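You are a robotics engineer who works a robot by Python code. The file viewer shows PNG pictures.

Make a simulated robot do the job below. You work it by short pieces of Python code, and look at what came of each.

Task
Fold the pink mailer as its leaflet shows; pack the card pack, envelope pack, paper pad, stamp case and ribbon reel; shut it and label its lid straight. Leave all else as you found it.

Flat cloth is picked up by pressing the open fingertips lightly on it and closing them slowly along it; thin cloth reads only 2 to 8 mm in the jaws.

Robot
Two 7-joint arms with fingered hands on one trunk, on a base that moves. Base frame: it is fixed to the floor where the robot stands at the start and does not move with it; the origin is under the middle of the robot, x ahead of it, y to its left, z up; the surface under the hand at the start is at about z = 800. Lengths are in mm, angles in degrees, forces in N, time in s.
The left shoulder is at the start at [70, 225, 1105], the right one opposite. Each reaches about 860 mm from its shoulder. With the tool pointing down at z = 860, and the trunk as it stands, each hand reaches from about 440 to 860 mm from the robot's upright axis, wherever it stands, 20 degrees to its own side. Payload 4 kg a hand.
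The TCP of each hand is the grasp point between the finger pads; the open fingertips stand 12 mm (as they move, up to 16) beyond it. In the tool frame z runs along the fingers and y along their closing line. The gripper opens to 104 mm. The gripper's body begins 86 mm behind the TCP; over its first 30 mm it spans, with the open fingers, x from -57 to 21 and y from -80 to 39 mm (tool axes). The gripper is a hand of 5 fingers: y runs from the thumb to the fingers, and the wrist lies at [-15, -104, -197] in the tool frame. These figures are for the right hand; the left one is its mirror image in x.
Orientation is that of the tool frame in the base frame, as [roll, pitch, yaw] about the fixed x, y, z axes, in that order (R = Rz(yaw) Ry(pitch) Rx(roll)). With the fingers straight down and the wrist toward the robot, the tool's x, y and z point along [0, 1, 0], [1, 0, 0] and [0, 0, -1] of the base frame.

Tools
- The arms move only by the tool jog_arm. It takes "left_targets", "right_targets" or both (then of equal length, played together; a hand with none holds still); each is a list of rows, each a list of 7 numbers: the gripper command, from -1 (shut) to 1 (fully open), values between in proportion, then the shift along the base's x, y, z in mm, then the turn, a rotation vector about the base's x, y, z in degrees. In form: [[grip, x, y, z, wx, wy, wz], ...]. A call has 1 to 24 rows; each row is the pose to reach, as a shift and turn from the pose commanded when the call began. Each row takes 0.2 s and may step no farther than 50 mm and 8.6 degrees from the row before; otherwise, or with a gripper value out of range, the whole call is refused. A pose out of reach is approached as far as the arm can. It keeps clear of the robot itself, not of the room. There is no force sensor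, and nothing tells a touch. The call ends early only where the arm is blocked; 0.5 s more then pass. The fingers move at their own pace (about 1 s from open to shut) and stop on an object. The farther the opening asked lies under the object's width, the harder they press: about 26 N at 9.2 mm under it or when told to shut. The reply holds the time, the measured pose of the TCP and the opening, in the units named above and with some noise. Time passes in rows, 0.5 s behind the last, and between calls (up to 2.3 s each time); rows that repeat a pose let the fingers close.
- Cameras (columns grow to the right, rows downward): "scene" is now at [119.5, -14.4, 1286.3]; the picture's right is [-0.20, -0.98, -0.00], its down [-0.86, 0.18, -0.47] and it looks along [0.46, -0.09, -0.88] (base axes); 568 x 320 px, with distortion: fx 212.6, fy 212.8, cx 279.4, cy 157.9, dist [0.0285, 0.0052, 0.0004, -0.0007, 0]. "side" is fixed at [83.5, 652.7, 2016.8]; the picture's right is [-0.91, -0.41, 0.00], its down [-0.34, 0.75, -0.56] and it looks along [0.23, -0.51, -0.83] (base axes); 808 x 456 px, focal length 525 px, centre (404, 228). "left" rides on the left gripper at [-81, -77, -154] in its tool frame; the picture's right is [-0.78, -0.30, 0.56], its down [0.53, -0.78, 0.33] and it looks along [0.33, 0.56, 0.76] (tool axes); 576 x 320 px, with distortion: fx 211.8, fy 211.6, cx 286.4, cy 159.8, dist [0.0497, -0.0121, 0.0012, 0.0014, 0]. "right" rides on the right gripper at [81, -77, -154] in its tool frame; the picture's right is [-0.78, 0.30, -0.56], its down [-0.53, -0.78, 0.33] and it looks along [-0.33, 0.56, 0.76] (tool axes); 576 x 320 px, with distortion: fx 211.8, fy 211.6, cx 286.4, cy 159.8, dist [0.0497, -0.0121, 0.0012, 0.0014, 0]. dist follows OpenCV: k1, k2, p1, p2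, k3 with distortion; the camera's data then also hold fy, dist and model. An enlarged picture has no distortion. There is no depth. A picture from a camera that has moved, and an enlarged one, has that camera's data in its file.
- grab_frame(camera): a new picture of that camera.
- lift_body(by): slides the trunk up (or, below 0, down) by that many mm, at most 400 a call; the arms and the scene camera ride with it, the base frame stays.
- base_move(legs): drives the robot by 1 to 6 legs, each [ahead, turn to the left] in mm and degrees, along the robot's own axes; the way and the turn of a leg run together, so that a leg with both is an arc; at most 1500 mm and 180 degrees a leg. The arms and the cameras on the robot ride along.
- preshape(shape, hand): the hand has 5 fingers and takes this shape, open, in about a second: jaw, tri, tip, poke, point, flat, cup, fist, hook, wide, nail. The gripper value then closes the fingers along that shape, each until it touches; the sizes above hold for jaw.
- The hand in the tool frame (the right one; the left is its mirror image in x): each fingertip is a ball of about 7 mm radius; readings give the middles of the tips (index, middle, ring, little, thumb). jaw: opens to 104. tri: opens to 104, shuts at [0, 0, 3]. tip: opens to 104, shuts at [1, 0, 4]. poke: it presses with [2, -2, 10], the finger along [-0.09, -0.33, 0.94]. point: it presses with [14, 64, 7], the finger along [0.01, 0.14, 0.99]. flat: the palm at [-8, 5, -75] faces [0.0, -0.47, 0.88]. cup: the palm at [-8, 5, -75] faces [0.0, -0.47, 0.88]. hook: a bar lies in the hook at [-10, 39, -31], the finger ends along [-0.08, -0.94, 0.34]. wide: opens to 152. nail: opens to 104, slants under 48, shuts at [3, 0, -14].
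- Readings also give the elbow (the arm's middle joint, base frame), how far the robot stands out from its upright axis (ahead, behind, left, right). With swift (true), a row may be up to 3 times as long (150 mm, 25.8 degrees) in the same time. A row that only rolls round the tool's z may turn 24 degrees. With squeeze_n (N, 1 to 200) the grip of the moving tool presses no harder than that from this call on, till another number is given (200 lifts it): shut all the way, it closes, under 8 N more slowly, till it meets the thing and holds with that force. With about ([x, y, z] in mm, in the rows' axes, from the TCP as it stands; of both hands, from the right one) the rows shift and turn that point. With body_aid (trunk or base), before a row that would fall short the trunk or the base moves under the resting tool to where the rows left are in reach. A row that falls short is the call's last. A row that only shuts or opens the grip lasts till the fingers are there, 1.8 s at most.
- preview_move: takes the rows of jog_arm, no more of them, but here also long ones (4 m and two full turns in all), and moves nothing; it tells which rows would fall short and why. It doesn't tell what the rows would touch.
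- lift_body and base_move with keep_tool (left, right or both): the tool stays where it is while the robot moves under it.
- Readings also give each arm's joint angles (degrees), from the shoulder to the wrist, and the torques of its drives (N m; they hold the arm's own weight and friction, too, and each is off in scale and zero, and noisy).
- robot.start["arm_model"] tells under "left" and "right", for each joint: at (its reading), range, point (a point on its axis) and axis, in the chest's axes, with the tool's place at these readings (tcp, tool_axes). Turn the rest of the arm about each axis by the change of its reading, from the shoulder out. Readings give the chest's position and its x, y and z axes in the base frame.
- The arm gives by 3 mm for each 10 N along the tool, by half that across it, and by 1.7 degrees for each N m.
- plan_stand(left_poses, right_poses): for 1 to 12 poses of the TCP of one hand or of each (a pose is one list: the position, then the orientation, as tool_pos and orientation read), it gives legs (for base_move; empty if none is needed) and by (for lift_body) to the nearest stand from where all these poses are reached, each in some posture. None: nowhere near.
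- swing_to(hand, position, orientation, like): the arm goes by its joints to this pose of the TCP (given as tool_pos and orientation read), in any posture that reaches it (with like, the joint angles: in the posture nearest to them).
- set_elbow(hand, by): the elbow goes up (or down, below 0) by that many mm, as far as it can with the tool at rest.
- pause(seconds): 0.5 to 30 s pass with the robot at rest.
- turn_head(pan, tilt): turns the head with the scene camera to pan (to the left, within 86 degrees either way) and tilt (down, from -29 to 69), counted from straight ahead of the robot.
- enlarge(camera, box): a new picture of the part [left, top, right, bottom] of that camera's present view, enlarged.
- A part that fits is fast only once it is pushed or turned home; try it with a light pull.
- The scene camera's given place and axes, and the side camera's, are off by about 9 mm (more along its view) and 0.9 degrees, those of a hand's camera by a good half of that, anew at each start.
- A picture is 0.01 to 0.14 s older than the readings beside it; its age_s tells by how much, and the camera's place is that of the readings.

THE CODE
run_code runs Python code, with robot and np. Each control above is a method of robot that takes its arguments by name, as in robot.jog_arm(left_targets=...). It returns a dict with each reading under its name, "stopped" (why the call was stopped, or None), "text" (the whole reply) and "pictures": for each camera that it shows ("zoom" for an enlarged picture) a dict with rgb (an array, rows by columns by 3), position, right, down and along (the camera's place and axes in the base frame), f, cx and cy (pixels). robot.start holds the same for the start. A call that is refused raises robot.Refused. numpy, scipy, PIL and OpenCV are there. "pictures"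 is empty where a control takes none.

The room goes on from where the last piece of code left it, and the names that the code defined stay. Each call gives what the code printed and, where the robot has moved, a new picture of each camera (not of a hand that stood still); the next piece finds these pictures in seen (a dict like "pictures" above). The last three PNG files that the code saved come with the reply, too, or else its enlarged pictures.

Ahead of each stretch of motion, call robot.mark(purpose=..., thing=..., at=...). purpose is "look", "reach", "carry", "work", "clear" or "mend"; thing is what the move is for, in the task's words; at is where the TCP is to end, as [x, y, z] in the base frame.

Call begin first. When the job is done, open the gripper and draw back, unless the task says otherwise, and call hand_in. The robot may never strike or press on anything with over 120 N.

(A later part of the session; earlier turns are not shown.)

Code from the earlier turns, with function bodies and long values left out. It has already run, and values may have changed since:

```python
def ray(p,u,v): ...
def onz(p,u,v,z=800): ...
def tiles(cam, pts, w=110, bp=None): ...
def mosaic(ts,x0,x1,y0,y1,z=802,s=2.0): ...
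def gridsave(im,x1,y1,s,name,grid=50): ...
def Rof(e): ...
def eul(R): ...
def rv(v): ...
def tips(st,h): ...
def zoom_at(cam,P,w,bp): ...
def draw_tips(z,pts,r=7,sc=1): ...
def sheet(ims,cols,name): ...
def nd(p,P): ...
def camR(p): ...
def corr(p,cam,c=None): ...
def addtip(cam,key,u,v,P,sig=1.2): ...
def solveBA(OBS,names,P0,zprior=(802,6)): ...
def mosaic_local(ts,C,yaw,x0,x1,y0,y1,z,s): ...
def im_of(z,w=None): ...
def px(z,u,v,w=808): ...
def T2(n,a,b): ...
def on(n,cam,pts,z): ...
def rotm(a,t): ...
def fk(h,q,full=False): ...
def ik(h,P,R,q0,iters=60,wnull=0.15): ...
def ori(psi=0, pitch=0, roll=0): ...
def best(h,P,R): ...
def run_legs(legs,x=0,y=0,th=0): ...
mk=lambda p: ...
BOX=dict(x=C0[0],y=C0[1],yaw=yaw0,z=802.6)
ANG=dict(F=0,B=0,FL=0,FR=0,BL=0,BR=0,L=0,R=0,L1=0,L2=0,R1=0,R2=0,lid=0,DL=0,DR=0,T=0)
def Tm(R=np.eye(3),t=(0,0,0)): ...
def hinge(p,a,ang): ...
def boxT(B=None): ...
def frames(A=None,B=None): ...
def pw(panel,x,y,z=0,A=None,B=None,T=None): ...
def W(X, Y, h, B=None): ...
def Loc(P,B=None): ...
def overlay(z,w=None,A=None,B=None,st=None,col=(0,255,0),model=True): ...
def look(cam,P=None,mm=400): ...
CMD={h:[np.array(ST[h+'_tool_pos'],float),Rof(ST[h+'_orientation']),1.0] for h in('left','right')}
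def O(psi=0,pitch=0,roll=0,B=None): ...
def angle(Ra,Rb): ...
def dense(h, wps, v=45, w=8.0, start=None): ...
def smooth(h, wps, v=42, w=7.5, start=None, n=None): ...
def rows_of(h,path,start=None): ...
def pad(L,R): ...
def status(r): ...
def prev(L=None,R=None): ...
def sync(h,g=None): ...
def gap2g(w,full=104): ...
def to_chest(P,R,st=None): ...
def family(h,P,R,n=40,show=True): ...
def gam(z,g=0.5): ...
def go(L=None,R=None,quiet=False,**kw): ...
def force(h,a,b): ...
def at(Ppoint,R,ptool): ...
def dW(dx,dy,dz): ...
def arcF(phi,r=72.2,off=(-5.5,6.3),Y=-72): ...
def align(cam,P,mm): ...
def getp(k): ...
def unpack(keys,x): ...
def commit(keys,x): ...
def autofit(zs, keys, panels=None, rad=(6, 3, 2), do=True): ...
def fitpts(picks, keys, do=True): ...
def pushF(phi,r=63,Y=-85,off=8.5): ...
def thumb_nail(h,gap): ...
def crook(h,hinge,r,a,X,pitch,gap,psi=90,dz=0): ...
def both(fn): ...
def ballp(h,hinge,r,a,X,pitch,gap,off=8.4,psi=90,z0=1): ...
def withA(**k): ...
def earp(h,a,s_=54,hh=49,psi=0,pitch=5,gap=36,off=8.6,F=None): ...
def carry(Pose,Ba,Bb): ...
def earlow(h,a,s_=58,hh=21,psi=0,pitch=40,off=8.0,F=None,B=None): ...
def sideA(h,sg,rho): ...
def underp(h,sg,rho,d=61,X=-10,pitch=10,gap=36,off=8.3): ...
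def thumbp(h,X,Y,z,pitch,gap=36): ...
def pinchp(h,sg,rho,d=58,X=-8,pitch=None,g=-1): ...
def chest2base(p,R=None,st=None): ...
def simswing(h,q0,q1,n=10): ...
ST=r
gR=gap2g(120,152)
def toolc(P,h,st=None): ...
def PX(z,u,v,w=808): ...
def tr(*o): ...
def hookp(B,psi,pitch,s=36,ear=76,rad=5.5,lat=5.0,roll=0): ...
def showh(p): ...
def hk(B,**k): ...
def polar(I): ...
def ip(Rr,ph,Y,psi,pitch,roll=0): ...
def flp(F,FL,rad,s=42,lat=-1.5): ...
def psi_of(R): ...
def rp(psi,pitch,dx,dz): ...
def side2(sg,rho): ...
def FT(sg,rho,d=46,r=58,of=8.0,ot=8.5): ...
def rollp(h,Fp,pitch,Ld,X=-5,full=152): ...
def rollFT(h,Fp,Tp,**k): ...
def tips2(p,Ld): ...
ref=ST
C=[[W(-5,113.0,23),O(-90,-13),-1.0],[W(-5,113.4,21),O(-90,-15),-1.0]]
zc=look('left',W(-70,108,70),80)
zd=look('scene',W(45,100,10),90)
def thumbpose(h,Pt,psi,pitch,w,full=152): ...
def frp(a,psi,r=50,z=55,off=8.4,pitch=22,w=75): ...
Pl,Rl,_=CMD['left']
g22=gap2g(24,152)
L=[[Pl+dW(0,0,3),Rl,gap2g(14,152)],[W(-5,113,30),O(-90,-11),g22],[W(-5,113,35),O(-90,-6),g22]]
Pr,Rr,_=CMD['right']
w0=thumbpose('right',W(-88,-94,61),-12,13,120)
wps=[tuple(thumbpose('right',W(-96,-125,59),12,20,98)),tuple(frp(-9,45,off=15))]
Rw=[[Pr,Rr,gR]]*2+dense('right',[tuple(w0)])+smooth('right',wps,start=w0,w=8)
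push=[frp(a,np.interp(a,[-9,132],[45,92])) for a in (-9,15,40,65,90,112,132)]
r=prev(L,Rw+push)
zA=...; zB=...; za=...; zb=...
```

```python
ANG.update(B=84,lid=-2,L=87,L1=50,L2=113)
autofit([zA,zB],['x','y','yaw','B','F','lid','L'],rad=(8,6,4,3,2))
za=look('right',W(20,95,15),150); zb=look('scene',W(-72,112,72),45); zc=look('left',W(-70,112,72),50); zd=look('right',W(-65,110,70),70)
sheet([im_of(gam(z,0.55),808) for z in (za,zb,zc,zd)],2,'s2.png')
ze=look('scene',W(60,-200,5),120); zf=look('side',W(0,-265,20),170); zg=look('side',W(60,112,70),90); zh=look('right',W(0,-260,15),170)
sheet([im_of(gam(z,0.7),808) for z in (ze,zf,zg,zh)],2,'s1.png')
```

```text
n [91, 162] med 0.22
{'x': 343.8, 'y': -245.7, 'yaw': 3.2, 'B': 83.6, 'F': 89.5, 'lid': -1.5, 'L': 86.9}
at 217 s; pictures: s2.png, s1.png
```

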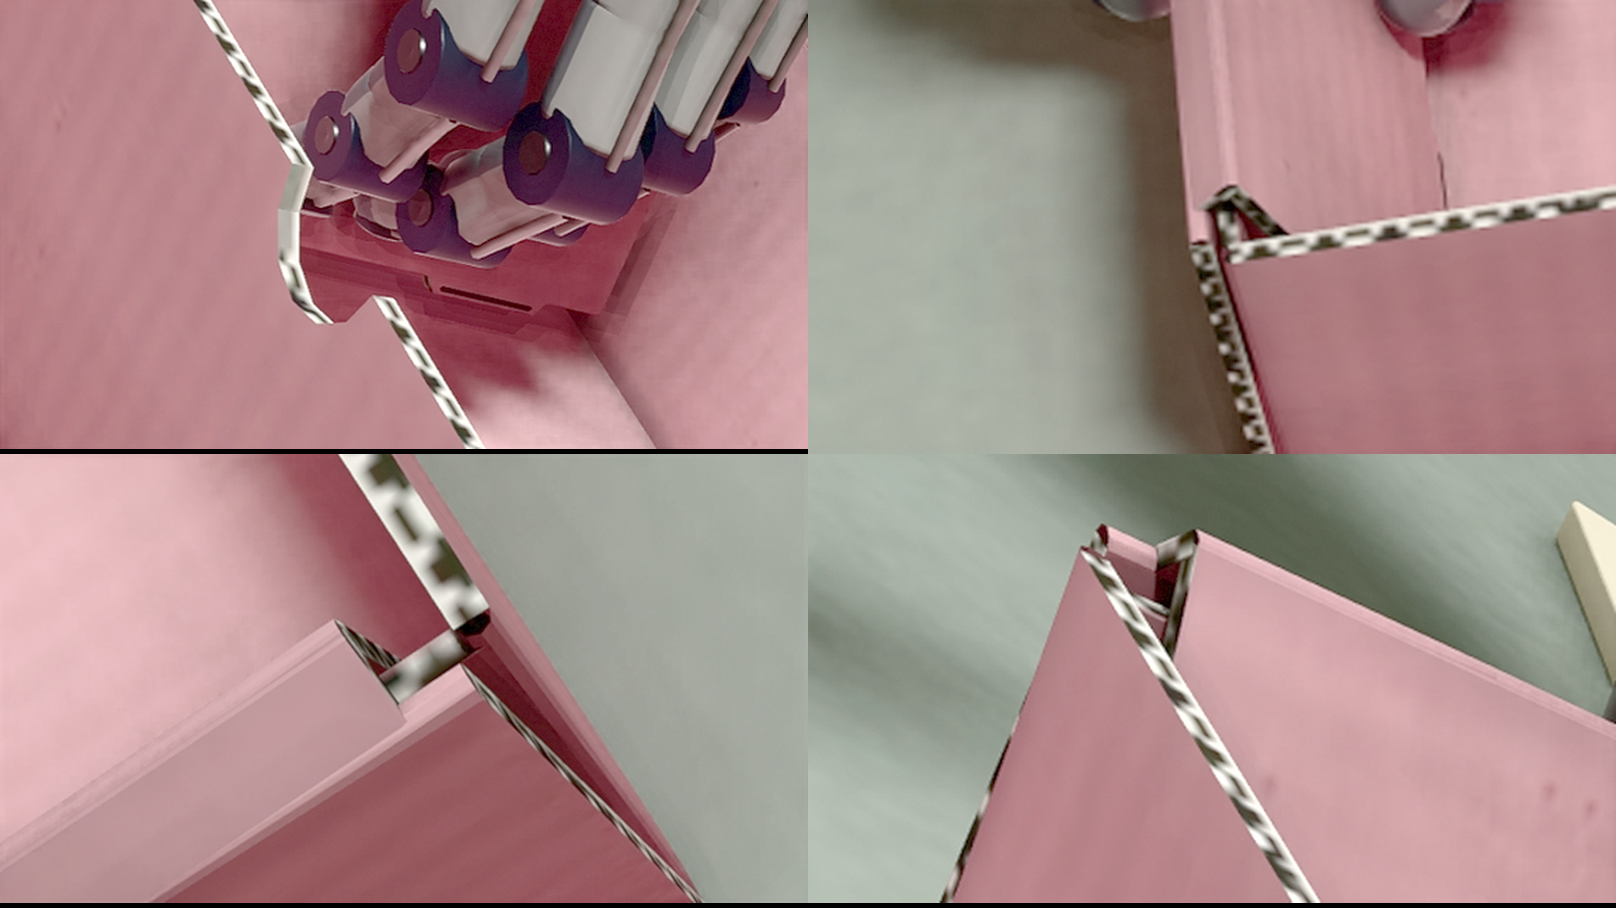

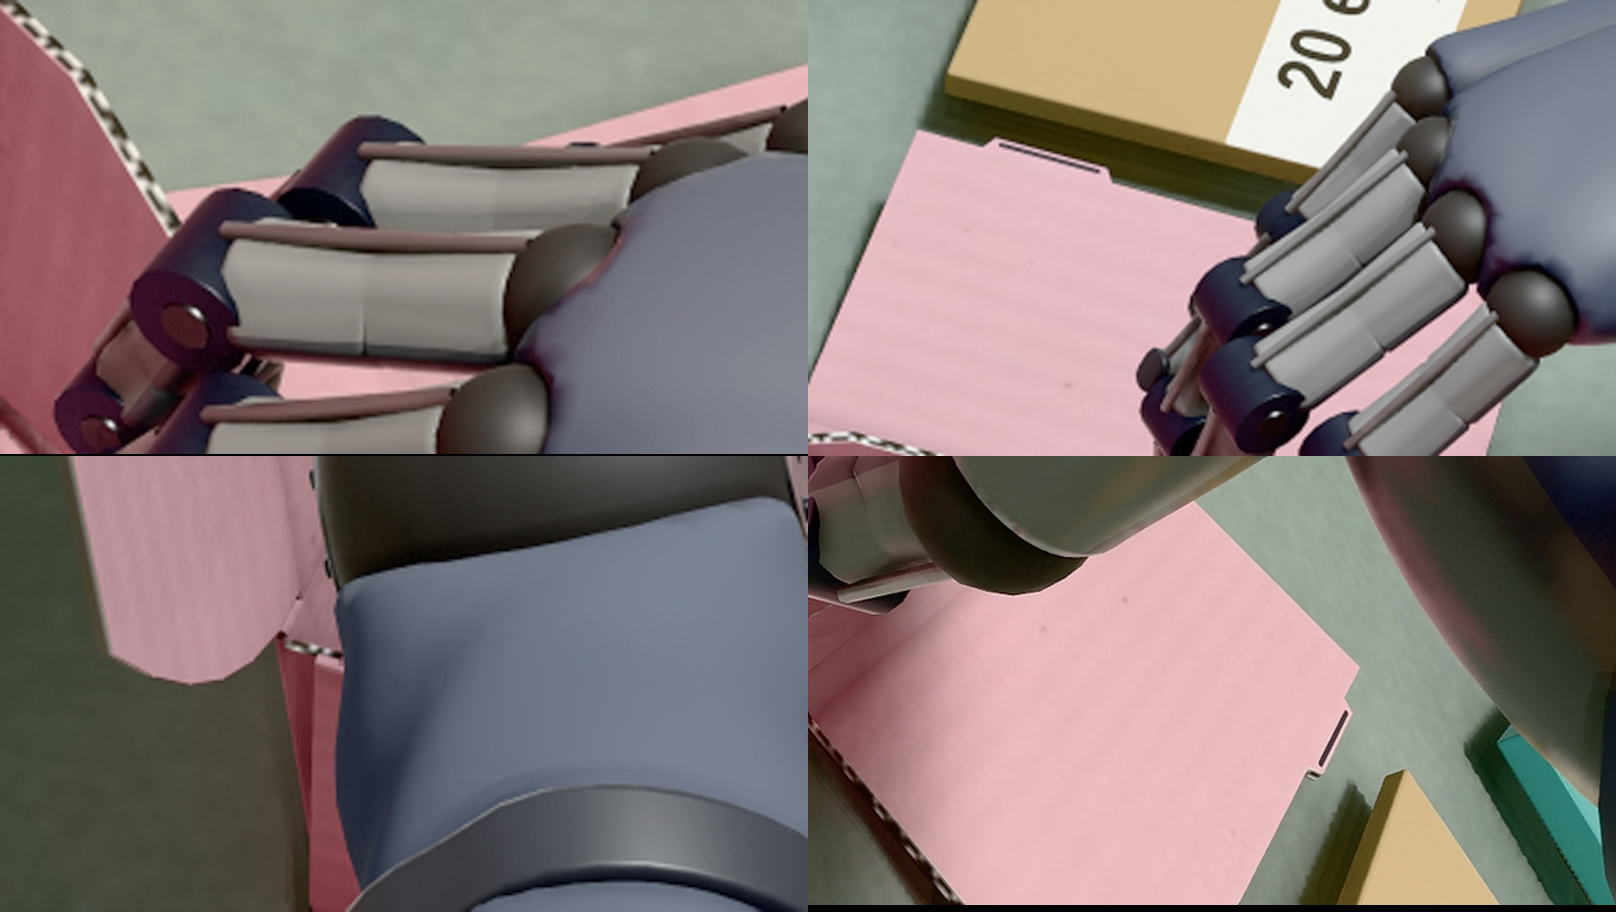

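```python
def T3(l,r,s):
    q=tr((zc,l[0],l[1]-454),(zd,r[0]-808,r[1]-454),(zb,s[0]-808,s[1])); return np.round(Loc(q[0]),1),np.round(q[1],1)
print('c1',T3((403,718),(1157,545),(1205,207)))
print('c2',T3((337,622),(1197,532),(1232,185)))
print('wall',T3((470,672),(1102,527),(1195,240)))
print('front',T3((487,612),(1085,549),(1228,262)))
ANG.update(L1=50,L2=113)
za2=look('right',W(40,95,5),70); zb2=look('scene',W(45,100,10),70)
sheet([overlay(gam(z,0.55),808) for z in (za,zb,zc,zd)],2,'s1.png')
sheet([im_of(gam(z,0.45),808) for z in (za2,zb2)],2,'s2.png')
```

```text
c1 (array([-70. , 115. ,  76.6]), array([0.9, 0.8, 0.9]))
c2 (array([-70.2, 110.3,  81.2]), array([0.7, 0.6, 0.2]))
wall (array([-74.4, 115.6,  76.3]), array([0.6, 0.7, 0.1]))
front (array([-77.1, 112.2,  75.1]), array([0.6, 0.4, 0.3]))
at 217 s; pictures: s1.png, s2.png
```

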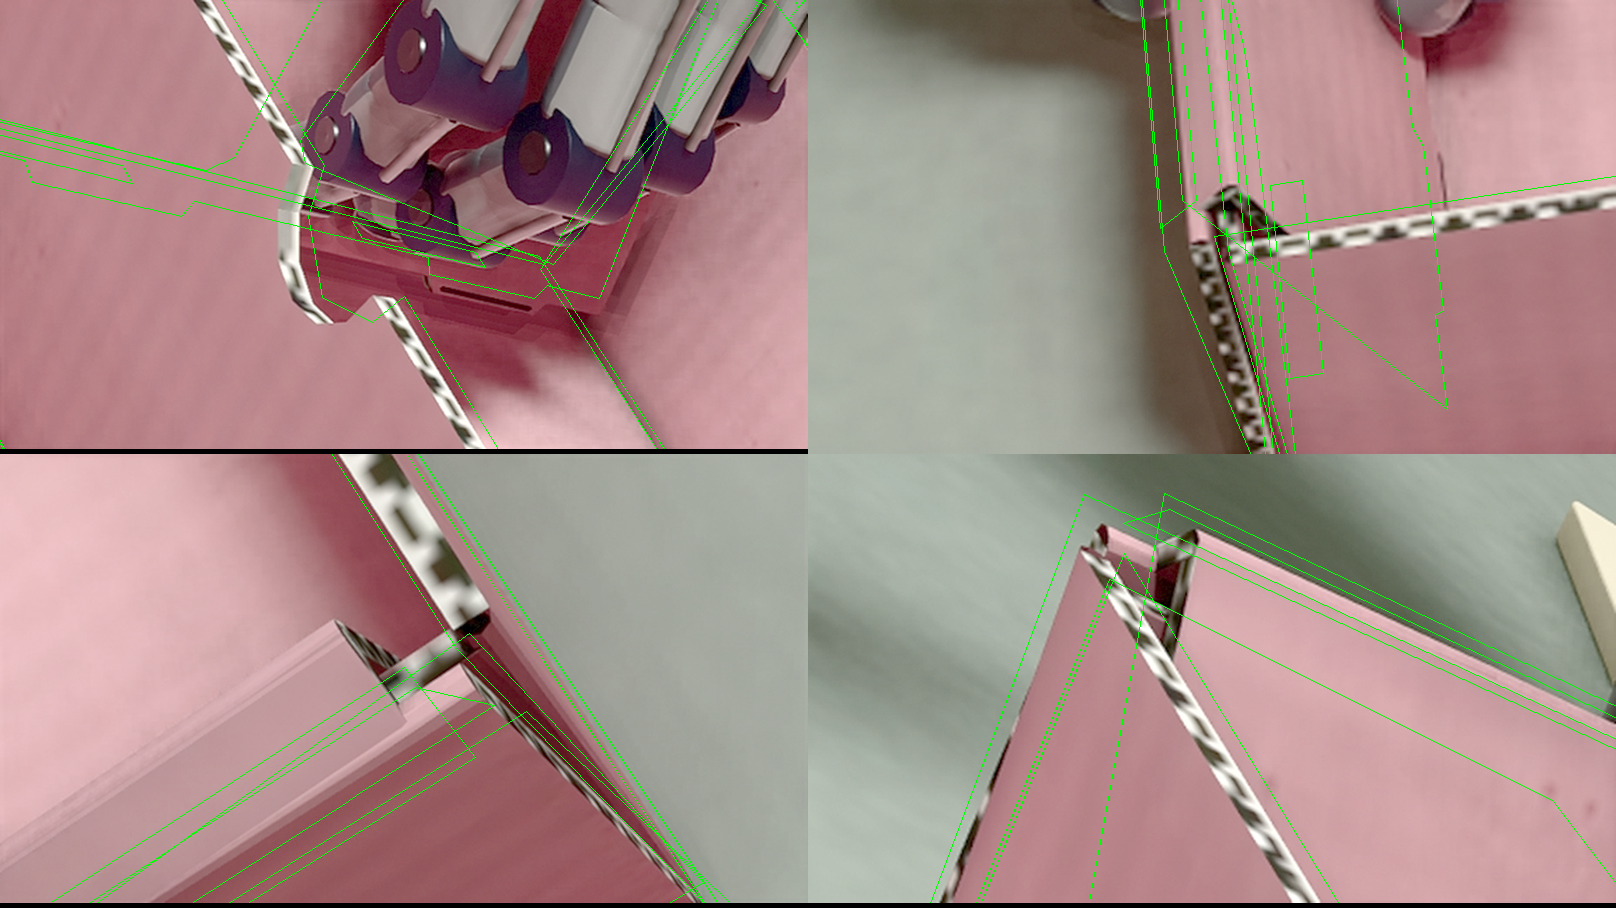

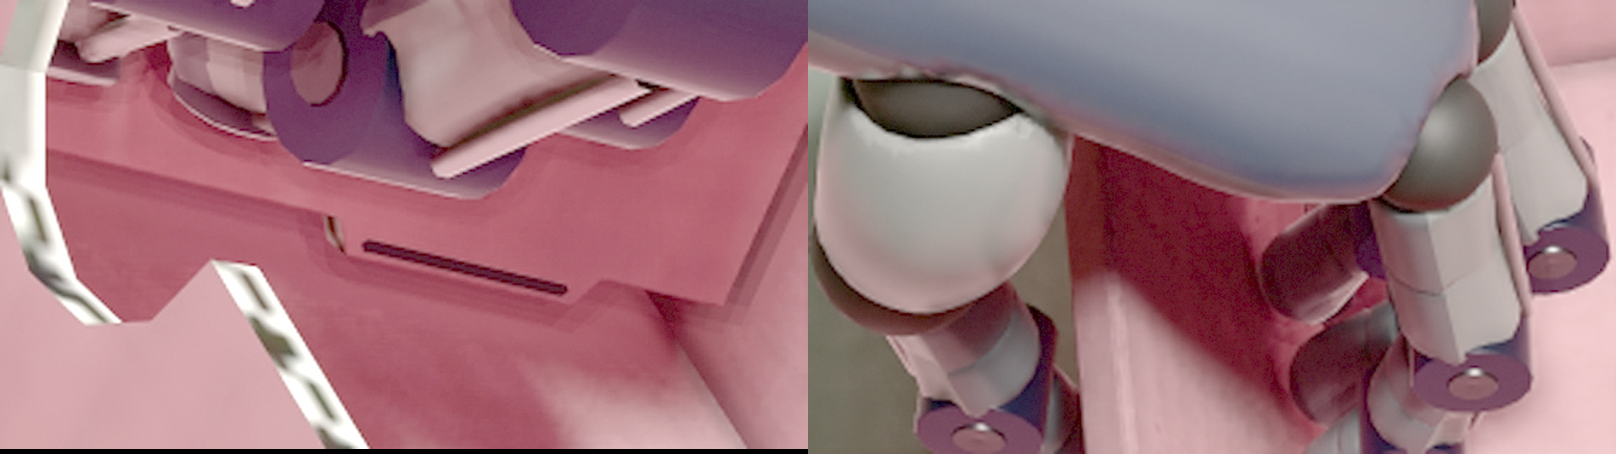

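```python
def planeYZ(z,u,v):
    q=px(z,u,v); o=np.array(z['position']); d=ray(*q)
    d=d[1] if isinstance(d,tuple) else d
    o2=Loc(o); d2=Loc(o+100*np.array(d))-o2
    return o2,d2
def lineYZ(*obs):
    A=[];b=[]
    for z,u,v in obs:
        o,d=planeYZ(z,u,v); n=np.array([d[2],-d[1]]); n/=np.linalg.norm(n); A.append(n); b.append(n@o[1:])
    s=np.linalg.lstsq(np.array(A),np.array(b),rcond=None)[0]; return np.round(s,1),np.round(np.array(A)@s-b,1)
print('foot',lineYZ((zb,1425-808,65),(zb,1436-808,145),(za2,60,158),(za2,320,212),(za2,600,283),(za2,722,302)))
print('tab',lineYZ((zb,1443-808,160),(zb,1447-808,200),(za2,350,255),(za2,565,303)))
print('c2',lineYZ((zb,1232-808,185),(zb,1222-808,20),(zd,1197-808,532-454),(zd,1600-808,716-454),(zc,337,622-454),(zc,20,840-454)))
ze=look('scene',W(0,-112,0),160)
zf=look('right',W(30,-60,0),160)
print(Loc(onz(*px(za2,680,335),z=802.4)))
sheet([overlay(ze,808),overlay(zf,808)],2,'s1.png')
```

```text
foot (array([88.5, 10.1]), array([ 0.1, -0.1, -0.2,  0.2, -0.4,  0.4]))
tab (array([87.9,  7.3]), array([-0.1,  0.1,  0. , -0. ]))
c2 (array([110. ,  81.4]), array([ 0.2, -0.6, -0. ,  0.2,  0.1,  0.2]))
[72.84 94.44  1.9 ]
at 217 s; pictures: s1.png
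```

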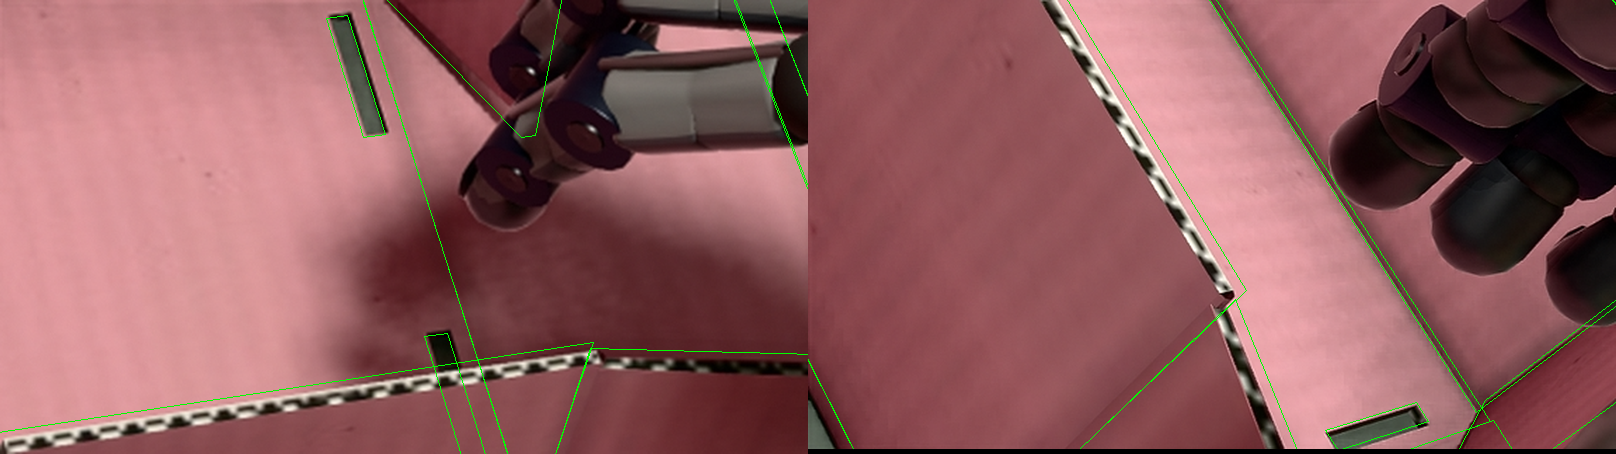

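```python
def hand_spheres(h,P,R,w):
    S=[]
    def cap(a,b,ra,rb,n=5):
        for t in np.linspace(0,1,n): S.append(np.r_[np.array(a)*(1-t)+np.array(b)*t,ra*(1-t)+rb*t])
    y=w/2+7.3; zt=np.interp(w,[0,90,104,120,152],[4,4,3,-2,-15])
    for x,xm,dz in [(6,8,0),(-11,-11,0),(-27,-29,-4),(-43,-46,-17)]:
        pip=np.array([(x+xm)/2,np.interp(w,[0,60,120,152],[28,41,51,58]),-40+dz*0.6])
        cap((x,y,zt+dz),pip,7.5,10,4); cap(pip,(xm,27,-78+dz*0.3),10,11,4)
    ip_=np.array([0,-np.interp(w,[0,60,120,152],[22,45,66,74]),np.interp(w,[0,120,152],[-17,-26,-38])]); mc=np.array([2,-np.interp(w,[0,120,152],[30,50,55]),-56])
    cap((0,-y,zt-1),ip_,8,11,3); cap(ip_,mc,11,12,3); cap(mc,(2,-32,-105),15,18,4)
    for x in (-36,-18,0): cap((x,15,-92),(-15+(x+18)*0.5,-58,-148),21,25,5)
    cap((-15,-65,-155),(-15,-104,-197),38,42,3)
    cap((20,-80,-170),(85,-84,-163),11,11,5); S.append(np.array([85,-84,-163,26.]))
    S=np.array(S)
    if h=='left': S[:,0]*=-1
    return np.c_[P+S[:,:3]@R.T,S[:,3]]
def clearance(A,B):
    D=np.linalg.norm(A[:,None,:3]-B[None,:,:3],axis=2)-A[:,None,3]-B[None,:,3]; i,j=np.unravel_index(D.argmin(),D.shape); return round(D.min(),1),int(i),int(j)
def bestq(h,P,R,q0=None):
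    pc,Rc=to_chest(P,R); q0=np.array(ST[h+'_joint angles'] if q0 is None else q0,float)
    q,e,m=ik(h,pc,Rc,q0); return np.round(q),round(float(e),2),round(float(m))
BOX['y']=-246.6
Pl=np.array(ST['left_tool_pos']); print(Loc(Pl),ST['left_fingertips'])
for lp in (-6,4):
  LS=hand_spheres('left',Pl,O(-90+psi_of(CMD['left'][1])[0]+90,lp),24)
  for psi in (0,20,40,60):
    for pitch in (5,20):
      for roll in (0,-15,15):
        R=O(psi,pitch,roll); P=at(W(-52,111,87),R,np.array([6,37,4.]))
        c=clearance(LS,hand_spheres('right',P,R,60))
        if c[0]>8: print(lp,psi,pitch,roll,c,bestq('right',P,R,[60,20,-60,115,20,-70,50]),np.round(Loc(P+R@np.array([-11,37,4.]))),np.round(Loc(P+R@np.array([0,-37,3.]))))
```

```text
[ -4.77 107.54  35.5 ] [[-5.9, 19.2, 4.1], [10.4, 20.4, 4.3], [27.3, 16.3, 0.9], [42.1, 16.0, -11.9], [0.0, -18.3, 3.1]]
-6 0 5 0 (np.float64(16.8), 52, 19) (array([  57.,    8.,  -86.,  120.,   17., -105.,   85.]), 0.0, 10) [-52.  94.  87.] [-126.  105.   82.]
-6 0 5 15 (np.float64(15.0), 52, 11) (array([ 42.,  16., -74., 125.,  10., -92.,  79.]), 0.0, 19) [-52.  95.  83.] [-126.  105.   80.]
-6 0 20 0 (np.float64(22.6), 6, 16) (array([ 14.,   2., -65., 122., -33., -91.,  48.]), 0.0, 22) [-52.  94.  87.] [-122.  105.   63.]
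-6 0 20 -15 (np.float64(15.2), 65, 52) (array([  4., -11., -62., 114., -53., -91.,  32.]), 0.0, 12) [-54.  95.  91.] [-122.  105.   64.]
-6 0 20 15 (np.float64(20.0), 5, 16) (array([ 20.,  15., -67., 127., -18., -80.,  65.]), 0.0, 17) [-50.  95.  83.] [-121.  105.   61.]
-6 20 20 0 (np.float64(10.9), 7, 24) (array([ 32.,  20., -73., 127.,  -6., -79.,  53.]), 0.0, 17) [-46.  95.  87.] [-116.   81.   63.]
-6 20 20 -15 (np.float64(14.9), 6, 16) (array([ 23.,   9., -71., 124., -24., -90.,  38.]), 0.0, 20) [-48.  95.  91.] [-116.   82.   64.]
4 0 5 0 (np.float64(16.2), 52, 11) (array([  57.,    8.,  -86.,  120.,   17., -105.,   85.]), 0.0, 10) [-52.  94.  87.] [-126.  105.   82.]
4 0 5 -15 (np.float64(17.0), 52, 11) (array([  90.,   -6., -111.,  112.,   48.,  -99.,  109.]), 0.0, 16) [-52.  95.  91.] [-126.  105.   83.]
4 0 5 15 (np.float64(15.8), 52, 3) (array([ 42.,  16., -74., 125.,  10., -92.,  79.]), 0.0, 19) [-52.  95.  83.] [-126.  105.   80.]
4 0 20 0 (np.float64(22.6), 5, 16) (array([ 14.,   2., -65., 122., -33., -91.,  48.]), 0.0, 22) [-52.  94.  87.] [-122.  105.   63.]
4 0 20 -15 (np.float64(25.1), 6, 16) (array([  4., -11., -62., 114., -53., -91.,  32.]), 0.0, 12) [-54.  95.  91.] [-122.  105.   64.]
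4 0 20 15 (np.float64(20.3), 5, 16) (array([ 20.,  15., -67., 127., -18., -80.,  65.]), 0.0, 17) [-50.  95.  83.] [-121.  105.   61.]
4 20 5 0 (np.float64(8.2), 7, 18) (array([ 56.,  18., -82., 124.,  22., -87.,  66.]), 0.0, 20) [-46.  95.  87.] [-119.   80.   82.]
4 20 5 -15 (np.float64(10.8), 7, 17) (array([  65.,    9.,  -92.,  120.,   21., -100.,   69.]), 0.0, 15) [-47.  95.  91.] [-120.   81.   83.]
4 20 20 0 (np.float64(11.1), 5, 16) (array([ 32.,  20., -73., 127.,  -6., -79.,  53.]), 0.0, 17) [-46.  95.  87.] [-116.   81.   63.]
4 20 20 -15 (np.float64(14.3), 6, 16) (array([ 23.,   9., -71., 124., -24., -90.,  38.]), 0.0, 20) [-48.  95.  91.] [-116.   82.   64.]
4 20 20 15 (np.float64(9.4), 5, 16) (array([ 31.,  28., -68., 127.,   6., -61.,  57.]), 0.0, 17) [-45.  96.  83.] [-115.   82.   61.]
at 217 s; pictures: none, as the robot has not moved
```

```python
g44=gap2g(44,152); I44=np.array([6,29.3,4.3])
Rs=O(4,8); Ps=at(W(-56,110.8,98),Rs,I44)
print(clearance(hand_spheres('left',Pl,CMD['left'][1],24),hand_spheres('right',at(W(-56,111,80),Rs,I44),Rs,44)))
Pr,Rr,g_=CMD['right']
wps=[(W(-78,-120,100),O(42,19),gap2g(66,152)),(W(-88,-30,122),O(25,14),g44),(W(-88,70,120),O(8,9),g44),(Ps,Rs,g44)]
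Rw=smooth('right',wps,v=38)
print(len(Rw),[clearance(hand_spheres('left',Pl,CMD['left'][1],24),hand_spheres('right',p[0],p[1],44))[0] for p in Rw])
r=prev(None,Rw+[[Ps+dW(0,0,-28),Rs,g44]])
if not any('short' in k for k in r):
    robot.mark(purpose='mend',thing='pink mailer left inner wall',at=Ps.tolist())
    go(None,Rw); print(ST['right_fingertips'])
    ANG.update(L=90,L1=45,L2=118,F=88)
    za=look('right',W(-56,110,85),110); zb=look('scene',W(-56,110,80),110); zc=look('left',W(-56,110,85),90); zd=look('side',W(-56,110,80),200)
    sheet([overlay(gam(z,0.6),808,st=ST) for z in (za,zb,zc,zd)],2,'s1.png')
```

```text
(np.float64(16.0), 52, 19)
7 [np.float64(152.5), np.float64(123.2), np.float64(90.2), np.float64(60.5), np.float64(36.8), np.float64(25.3), np.float64(17.7)]
every row is in reach
right fingertips at the last pose, as now bent (base frame): [[296.0, -137.0, 873.0], [299.0, -154.0, 873.0], [301.0, -171.0, 877.0], [302.0, -186.0, 891.0], [208.0, -155.0, 861.0]]
left loc [ -4.8 107.8  35.4] err [0.1 1.  0.4] dang 0.2 gap 22.2 wide q [61, 41, -77, 100, 82, -60, -29] elb [-127.  468.  264.]
   index [-11.1  89.3  29.3] middle [ 5.2 87.8 28.9] thumb [ -4.9 127.5  34.6]
right loc [-84.5 101.9  98.4] err [ 0.6 -0.8  0.2] dang 0.1 gap 43.2 wide q [56, 10, -85, 122, 14, -102, 80] elb [-200. -225.  205.]
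   index [-56.8 110.1  98.2] middle [-54.2  93.1  98.5] thumb [-114.2  100.    90.7]
t 220.0 chest [-153.8, -179.8, 1185.2] stopped None
[[6.2, 27.9, 4.1], [-11.0, 29.3, 4.0], [-27.8, 30.0, 0.1], [-41.8, 31.4, -11.5], [0.2, -30.5, 3.5]]
at 220 s; pictures: scene, right, side, s1.png
```

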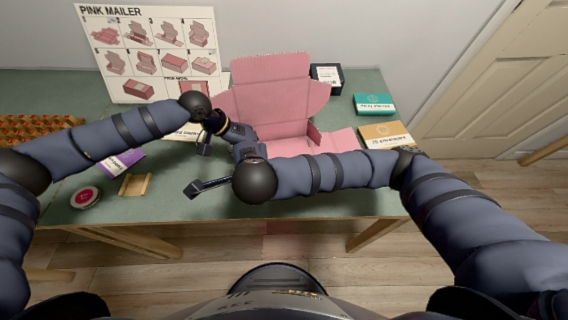

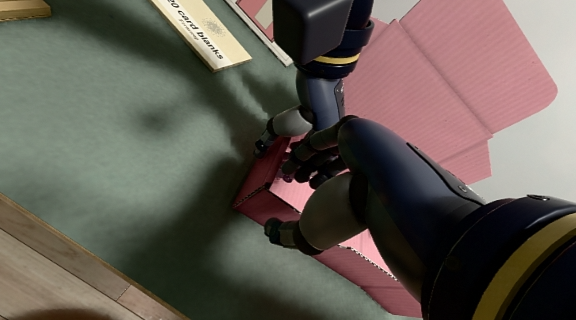

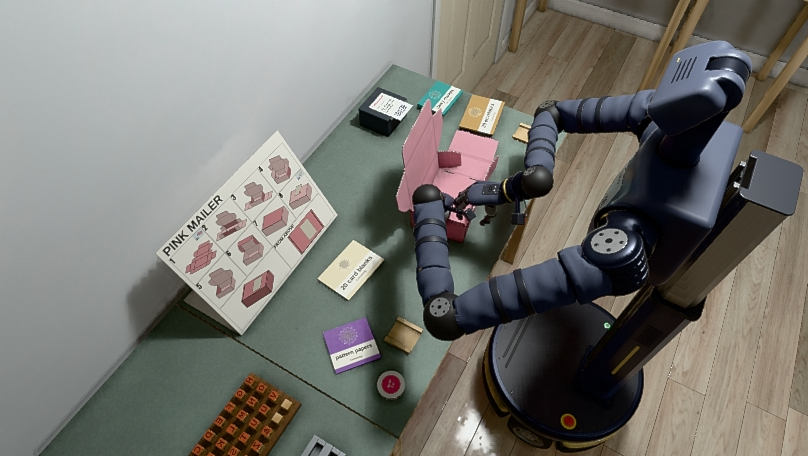

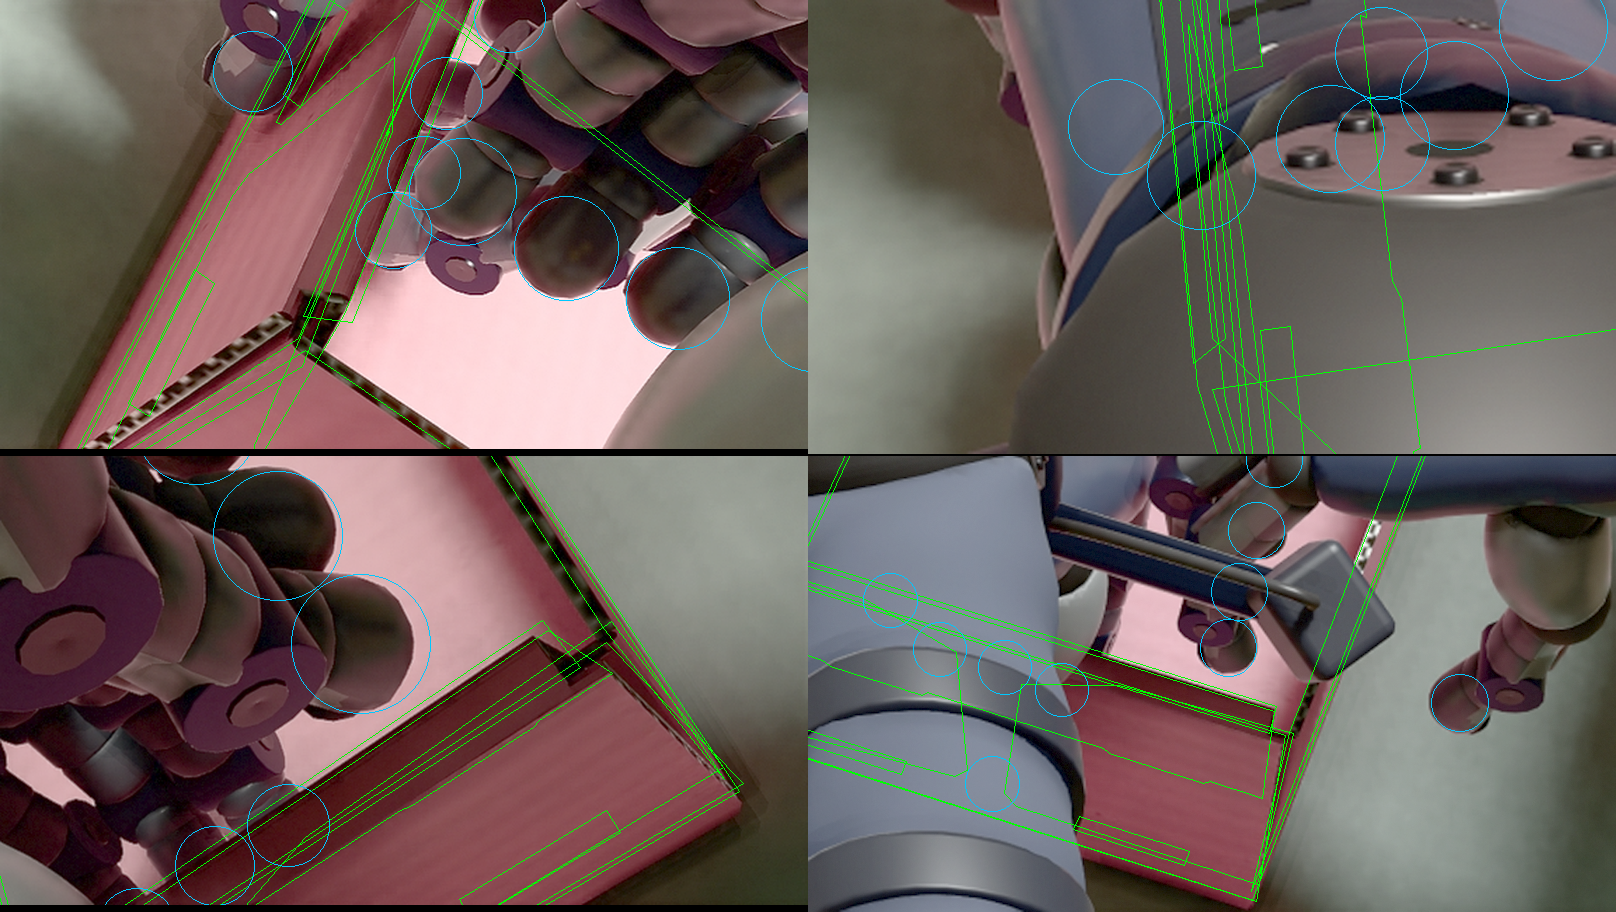

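```python
c2=tr((za,345,297),(zc,533,637-456),(zd,1275-808,708-456)); it=tr((za,463,190),(zc,347,645-456),(zd,1227-808,648-456))
print(Loc(c2[0]),c2[1],Loc(it[0]),it[1])
dy=Loc(c2[0])[1]+0.3-Loc(it[0])[1]; print(dy)
dy=float(np.clip(dy,-1,3))
Ps=CMD['right'][0]+dW(1,dy,0)
Rw=[[Ps+dW(0,0,-7),Rs,g44],[Ps+dW(0,0,-14),Rs,g44],[Ps+dW(0,-0.7,-21),Rs,g44],[Ps+dW(0,-1,-26),Rs,g44]]
robot.mark(purpose='work',thing='pink mailer left inner wall',at=Rw[-1][0].tolist())
ref=ST
go(None,Rw); print(force('right',ref,ST))
za=look('right',W(-60,110,78),70); zb=look('right',W(-30,100,40),200); zc=look('left',W(-60,110,78),70); zd=look('side',W(-56,110,80),120)
sheet([im_of(gam(z,0.5),808) for z in (za,zb,zc,zd)],2,'s1.png')
```

```text
[-70.79 113.66  84.02] [0.5779934494623372, 0.8869342423441829, 0.6920187493338953] [-56.16 109.83  97.99] [0.26300235357551327, 0.8242255544039453, 0.5806970091852137]
4.130959695639774
left loc [ -6.8 107.2  34.3] err [-2.   0.4 -0.7] dang 0.2 gap 22.2 wide q [61, 41, -77, 100, 82, -60, -29] elb [-129.  464.  261.]
   index [-13.2  88.7  28.1] middle [ 3.1 87.1 27.8] thumb [ -5.9 126.6  33.4]
right loc [-83.2 107.1  85. ] err [ 0.9  2.3 12.8] dang 2.4 gap 44.4 wide q [54, 11, -87, 121, 9, -100, 81] elb [-207. -222.  199.]
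   index [-54.7 115.9  86.5] middle [-53.   98.1  86.1] thumb [-112.6  105.4   76.1]
t 221.2 chest [-157.6, -181.8, 1186.4] stopped None
(array([-1.13, -1.46, 27.72]), array([-9.07,  4.16, -8.1 , -5.72,  3.57, -0.64, -0.24]))
at 222 s; pictures: scene, right, side, s1.png
```

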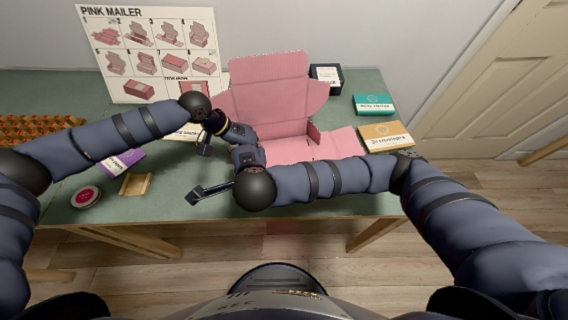

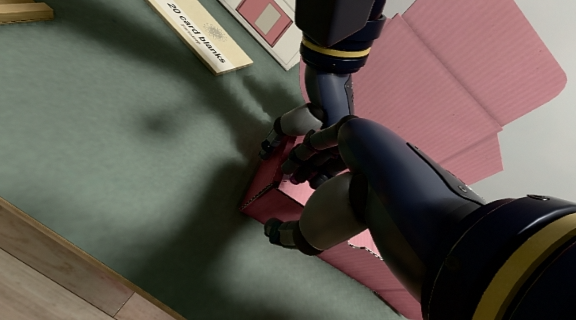

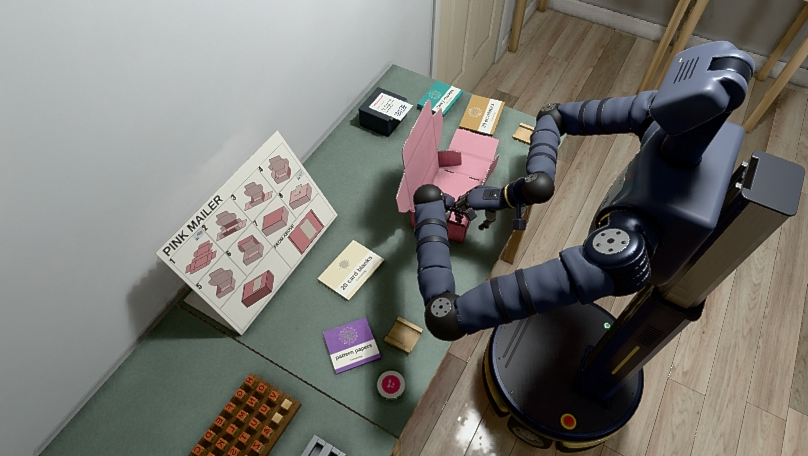

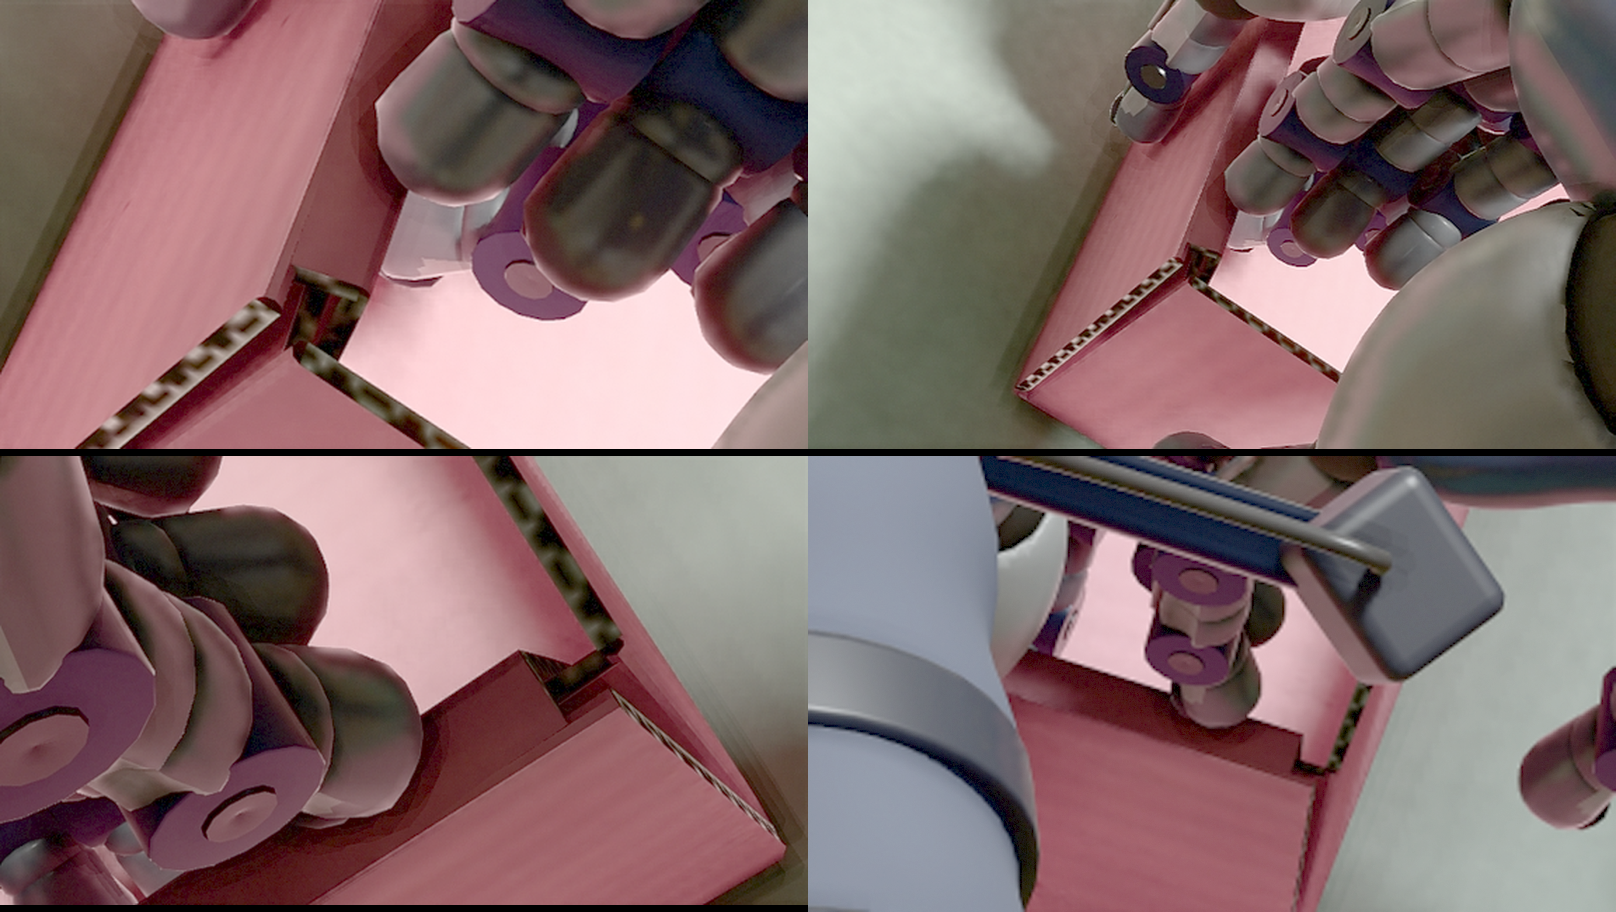

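```python
def T3(r,l,s):
    q=tr((za,*r),(zc,l[0],l[1]-456),(zd,s[0]-808,s[1]-456)); return np.round(Loc(q[0]),1),np.round(q[1],1)
print('c1',T3((295,268),(567,722),(1296,763)))
print('c2',T3((366,290),(522,651),(1303,735)))
print('wall',T3((262,297),(612,695),(1314,783)))
print('tip',T3((445,135),(335,733),(1217,683)))
print('base',Loc(tr((zb,1018-808,387),(zc,785,850-456))[0]))
```

```text
c1 (array([-71.2, 120. ,  79.2]), array([0.5, 1.6, 1.1]))
c2 (array([-70.8, 114.2,  81. ]), array([0.5, 0.6, 0.5]))
wall (array([-74.9, 120.8,  77.9]), array([0.1, 0.7, 0.7]))
tip (array([-55.3, 113.7,  86.4]), array([0.3, 0.6, 0.5]))
base [-73.55 118.47   3.55]
at 222 s; pictures: none, as the robot has not moved
```

```python
Pc=CMD['right'][0]
Rw=[[Pc+dW(0,-1,-4),Rs,g44],[Pc+dW(0,-2,-8),Rs,g44]]
go(None,Rw); print(force('right',ref,ST),ST['right_fingertips'])
za=look('right',W(-60,112,78),70); zb=look('right',W(-30,100,40),200); zc=look('left',W(-60,112,78),70); zd=look('side',W(-56,110,80),120)
sheet([im_of(gam(z,0.5),808) for z in (za,zb,zc,zd)],2,'s1.png')
```

```text
left loc [ -6.3 106.7  35.6] err [-1.5 -0.1  0.6] dang 0.2 gap 22.2 wide q [61, 41, -77, 100, 82, -60, -29] elb [-126.  467.  262.]
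   index [-12.7  88.2  29.4] middle [ 3.6 86.7 29.1] thumb [ -4.4 127.1  34.7]
right loc [-83.8 106.4  83.7] err [ 0.4  3.7 19.5] dang 3.7 gap 43.9 wide q [54, 11, -88, 121, 8, -99, 83] elb [-203. -230.  197.]
   index [-53.8 114.5  85.7] middle [-53.5  97.6  85.3] thumb [-112.9  104.7   74.2]
t 222.4 chest [-158.5, -181.6, 1188.2] stopped None
(array([-2.31, -0.34, 39.8 ]), array([-12.67,   6.76, -11.32,  -8.87,   5.24,  -1.31,  -0.45])) [[5.9, 30.2, 4.2], [-11.0, 29.3, 4.0], [-27.8, 30.0, 0.1], [-41.8, 31.4, -11.5], [0.2, -30.5, 3.5]]
at 222 s; pictures: scene, side, s1.png
```

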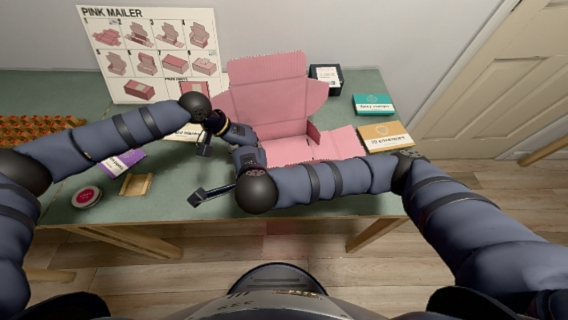

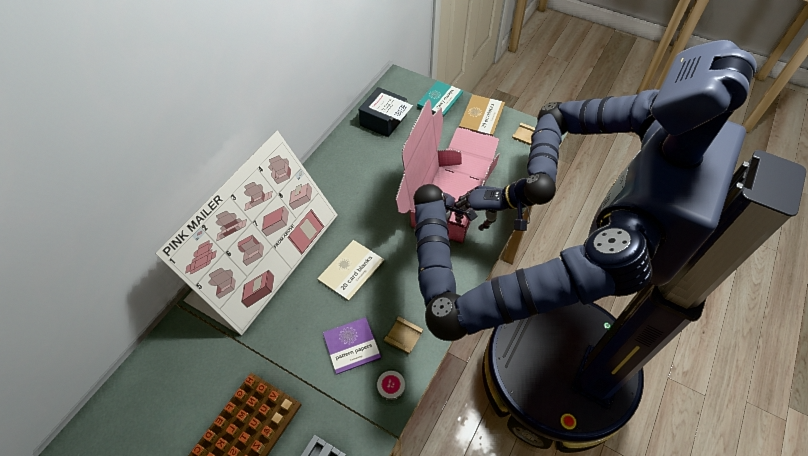

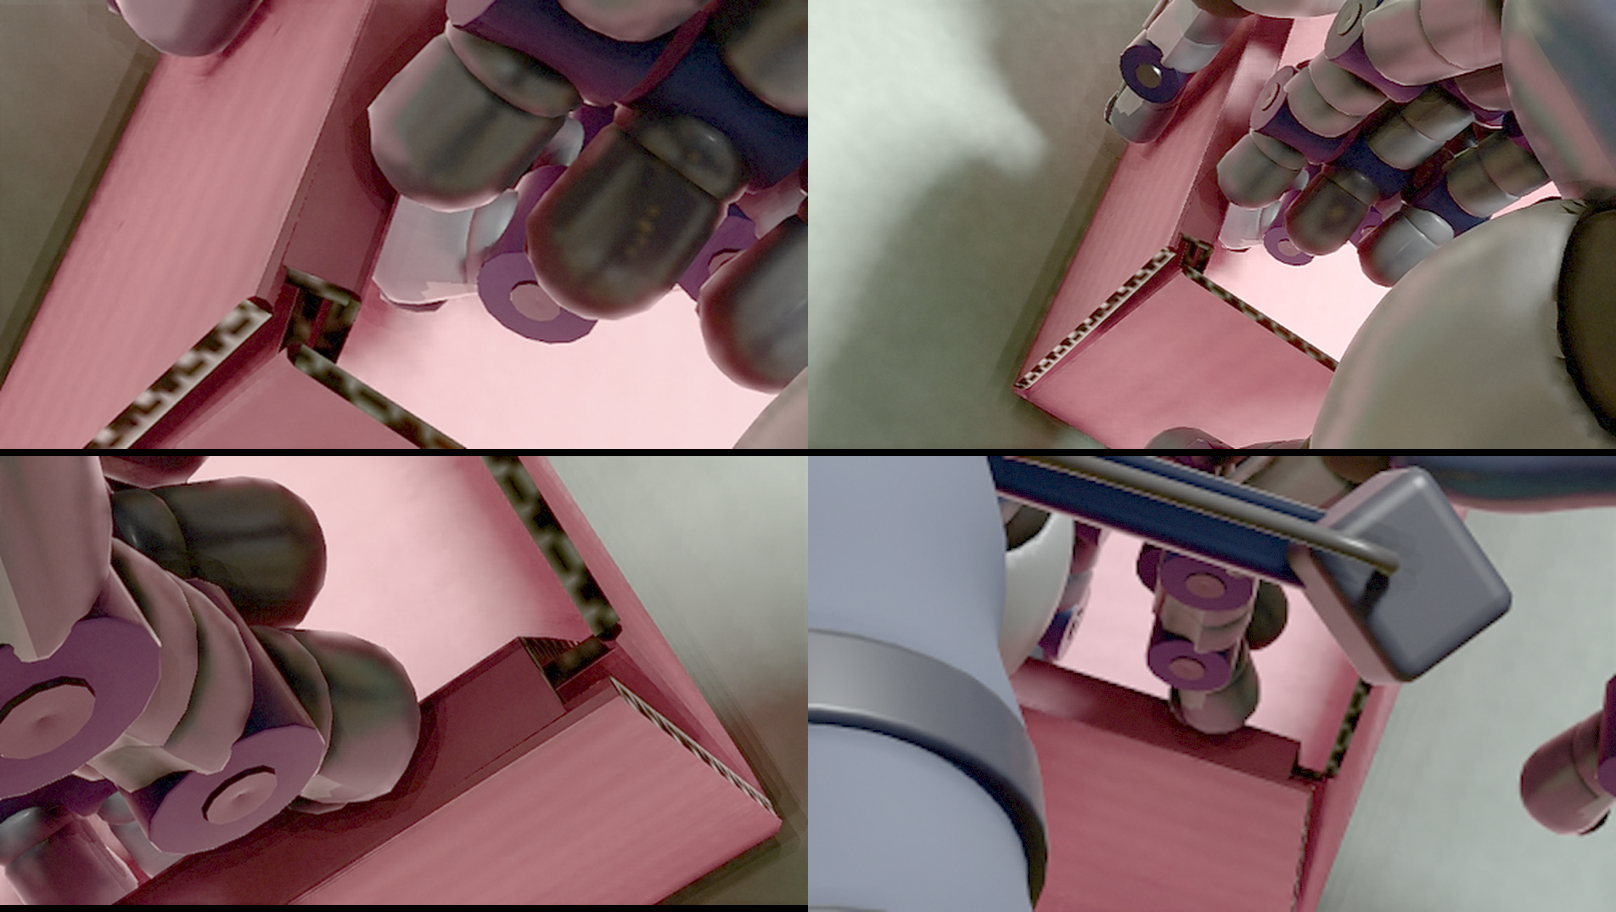

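```python
print('c1',T3((287,265),(565,712),(1293,772)))
print('c2',T3((360,298),(520,638),(1299,742)))
Pl,Rl,_=CMD['left']
L=[[Pl+dW(0,3.5,0),Rl,gap2g(17,152)],[Pl+dW(0,7,-1),Rl,gap2g(9,152)],[Pl+dW(0,8.5,-2),Rl,-1.0],[Pl+dW(0,8.5,-2),Rl,-1.0]]
go(L,None); print(force('right',ref,ST),ST['left_fingertips'])
za=look('right',W(-60,112,78),70); zb=look('right',W(-30,100,20),120); zc=look('left',W(-60,112,78),70); zd=look('side',W(-56,110,80),120)
sheet([im_of(gam(z,0.5),808) for z in (za,zb,zc,zd)],2,'s1.png')
```

```text
c1 (array([-71.2, 121.5,  78.7]), array([0.5, 1.2, 1.1]))
c2 (array([-70.6, 114.8,  79.2]), array([0.1, 0.3, 0.3]))
left loc [ -8.4 113.3  34.4] err [-3.5 -2.1  1.4] dang 0.3 gap 14.7 wide q [60, 42, -77, 101, 83, -59, -30] elb [-130.  472.  265.]
   index [-14.2 100.   29.9] middle [ 0.7 99.6 29.8] thumb [ -8.4 123.4  35.5]
right loc [-84.5 104.9  85.4] err [-0.4  2.2 21.2] dang 3.7 gap 42.5 wide q [55, 11, -88, 121, 8, -99, 83] elb [-205. -232.  197.]
   index [-55.9 112.8  87.7] middle [-54.3  96.1  87.1] thumb [-113.7  103.2   75.9]
t 223.4 chest [-158.3, -181.9, 1188.0] stopped None
(array([-2.29, -1.81, 40.71]), array([-12.36,   5.53, -11.71,  -8.99,   5.47,  -1.05,  -0.44])) [[-5.5, 13.8, 3.0], [9.4, 13.8, 3.2], [28.1, 13.1, -0.2], [42.2, 12.9, -12.4], [-0.3, -10.2, 0.0]]
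at 223 s; pictures: scene, left, side, s1.png
```

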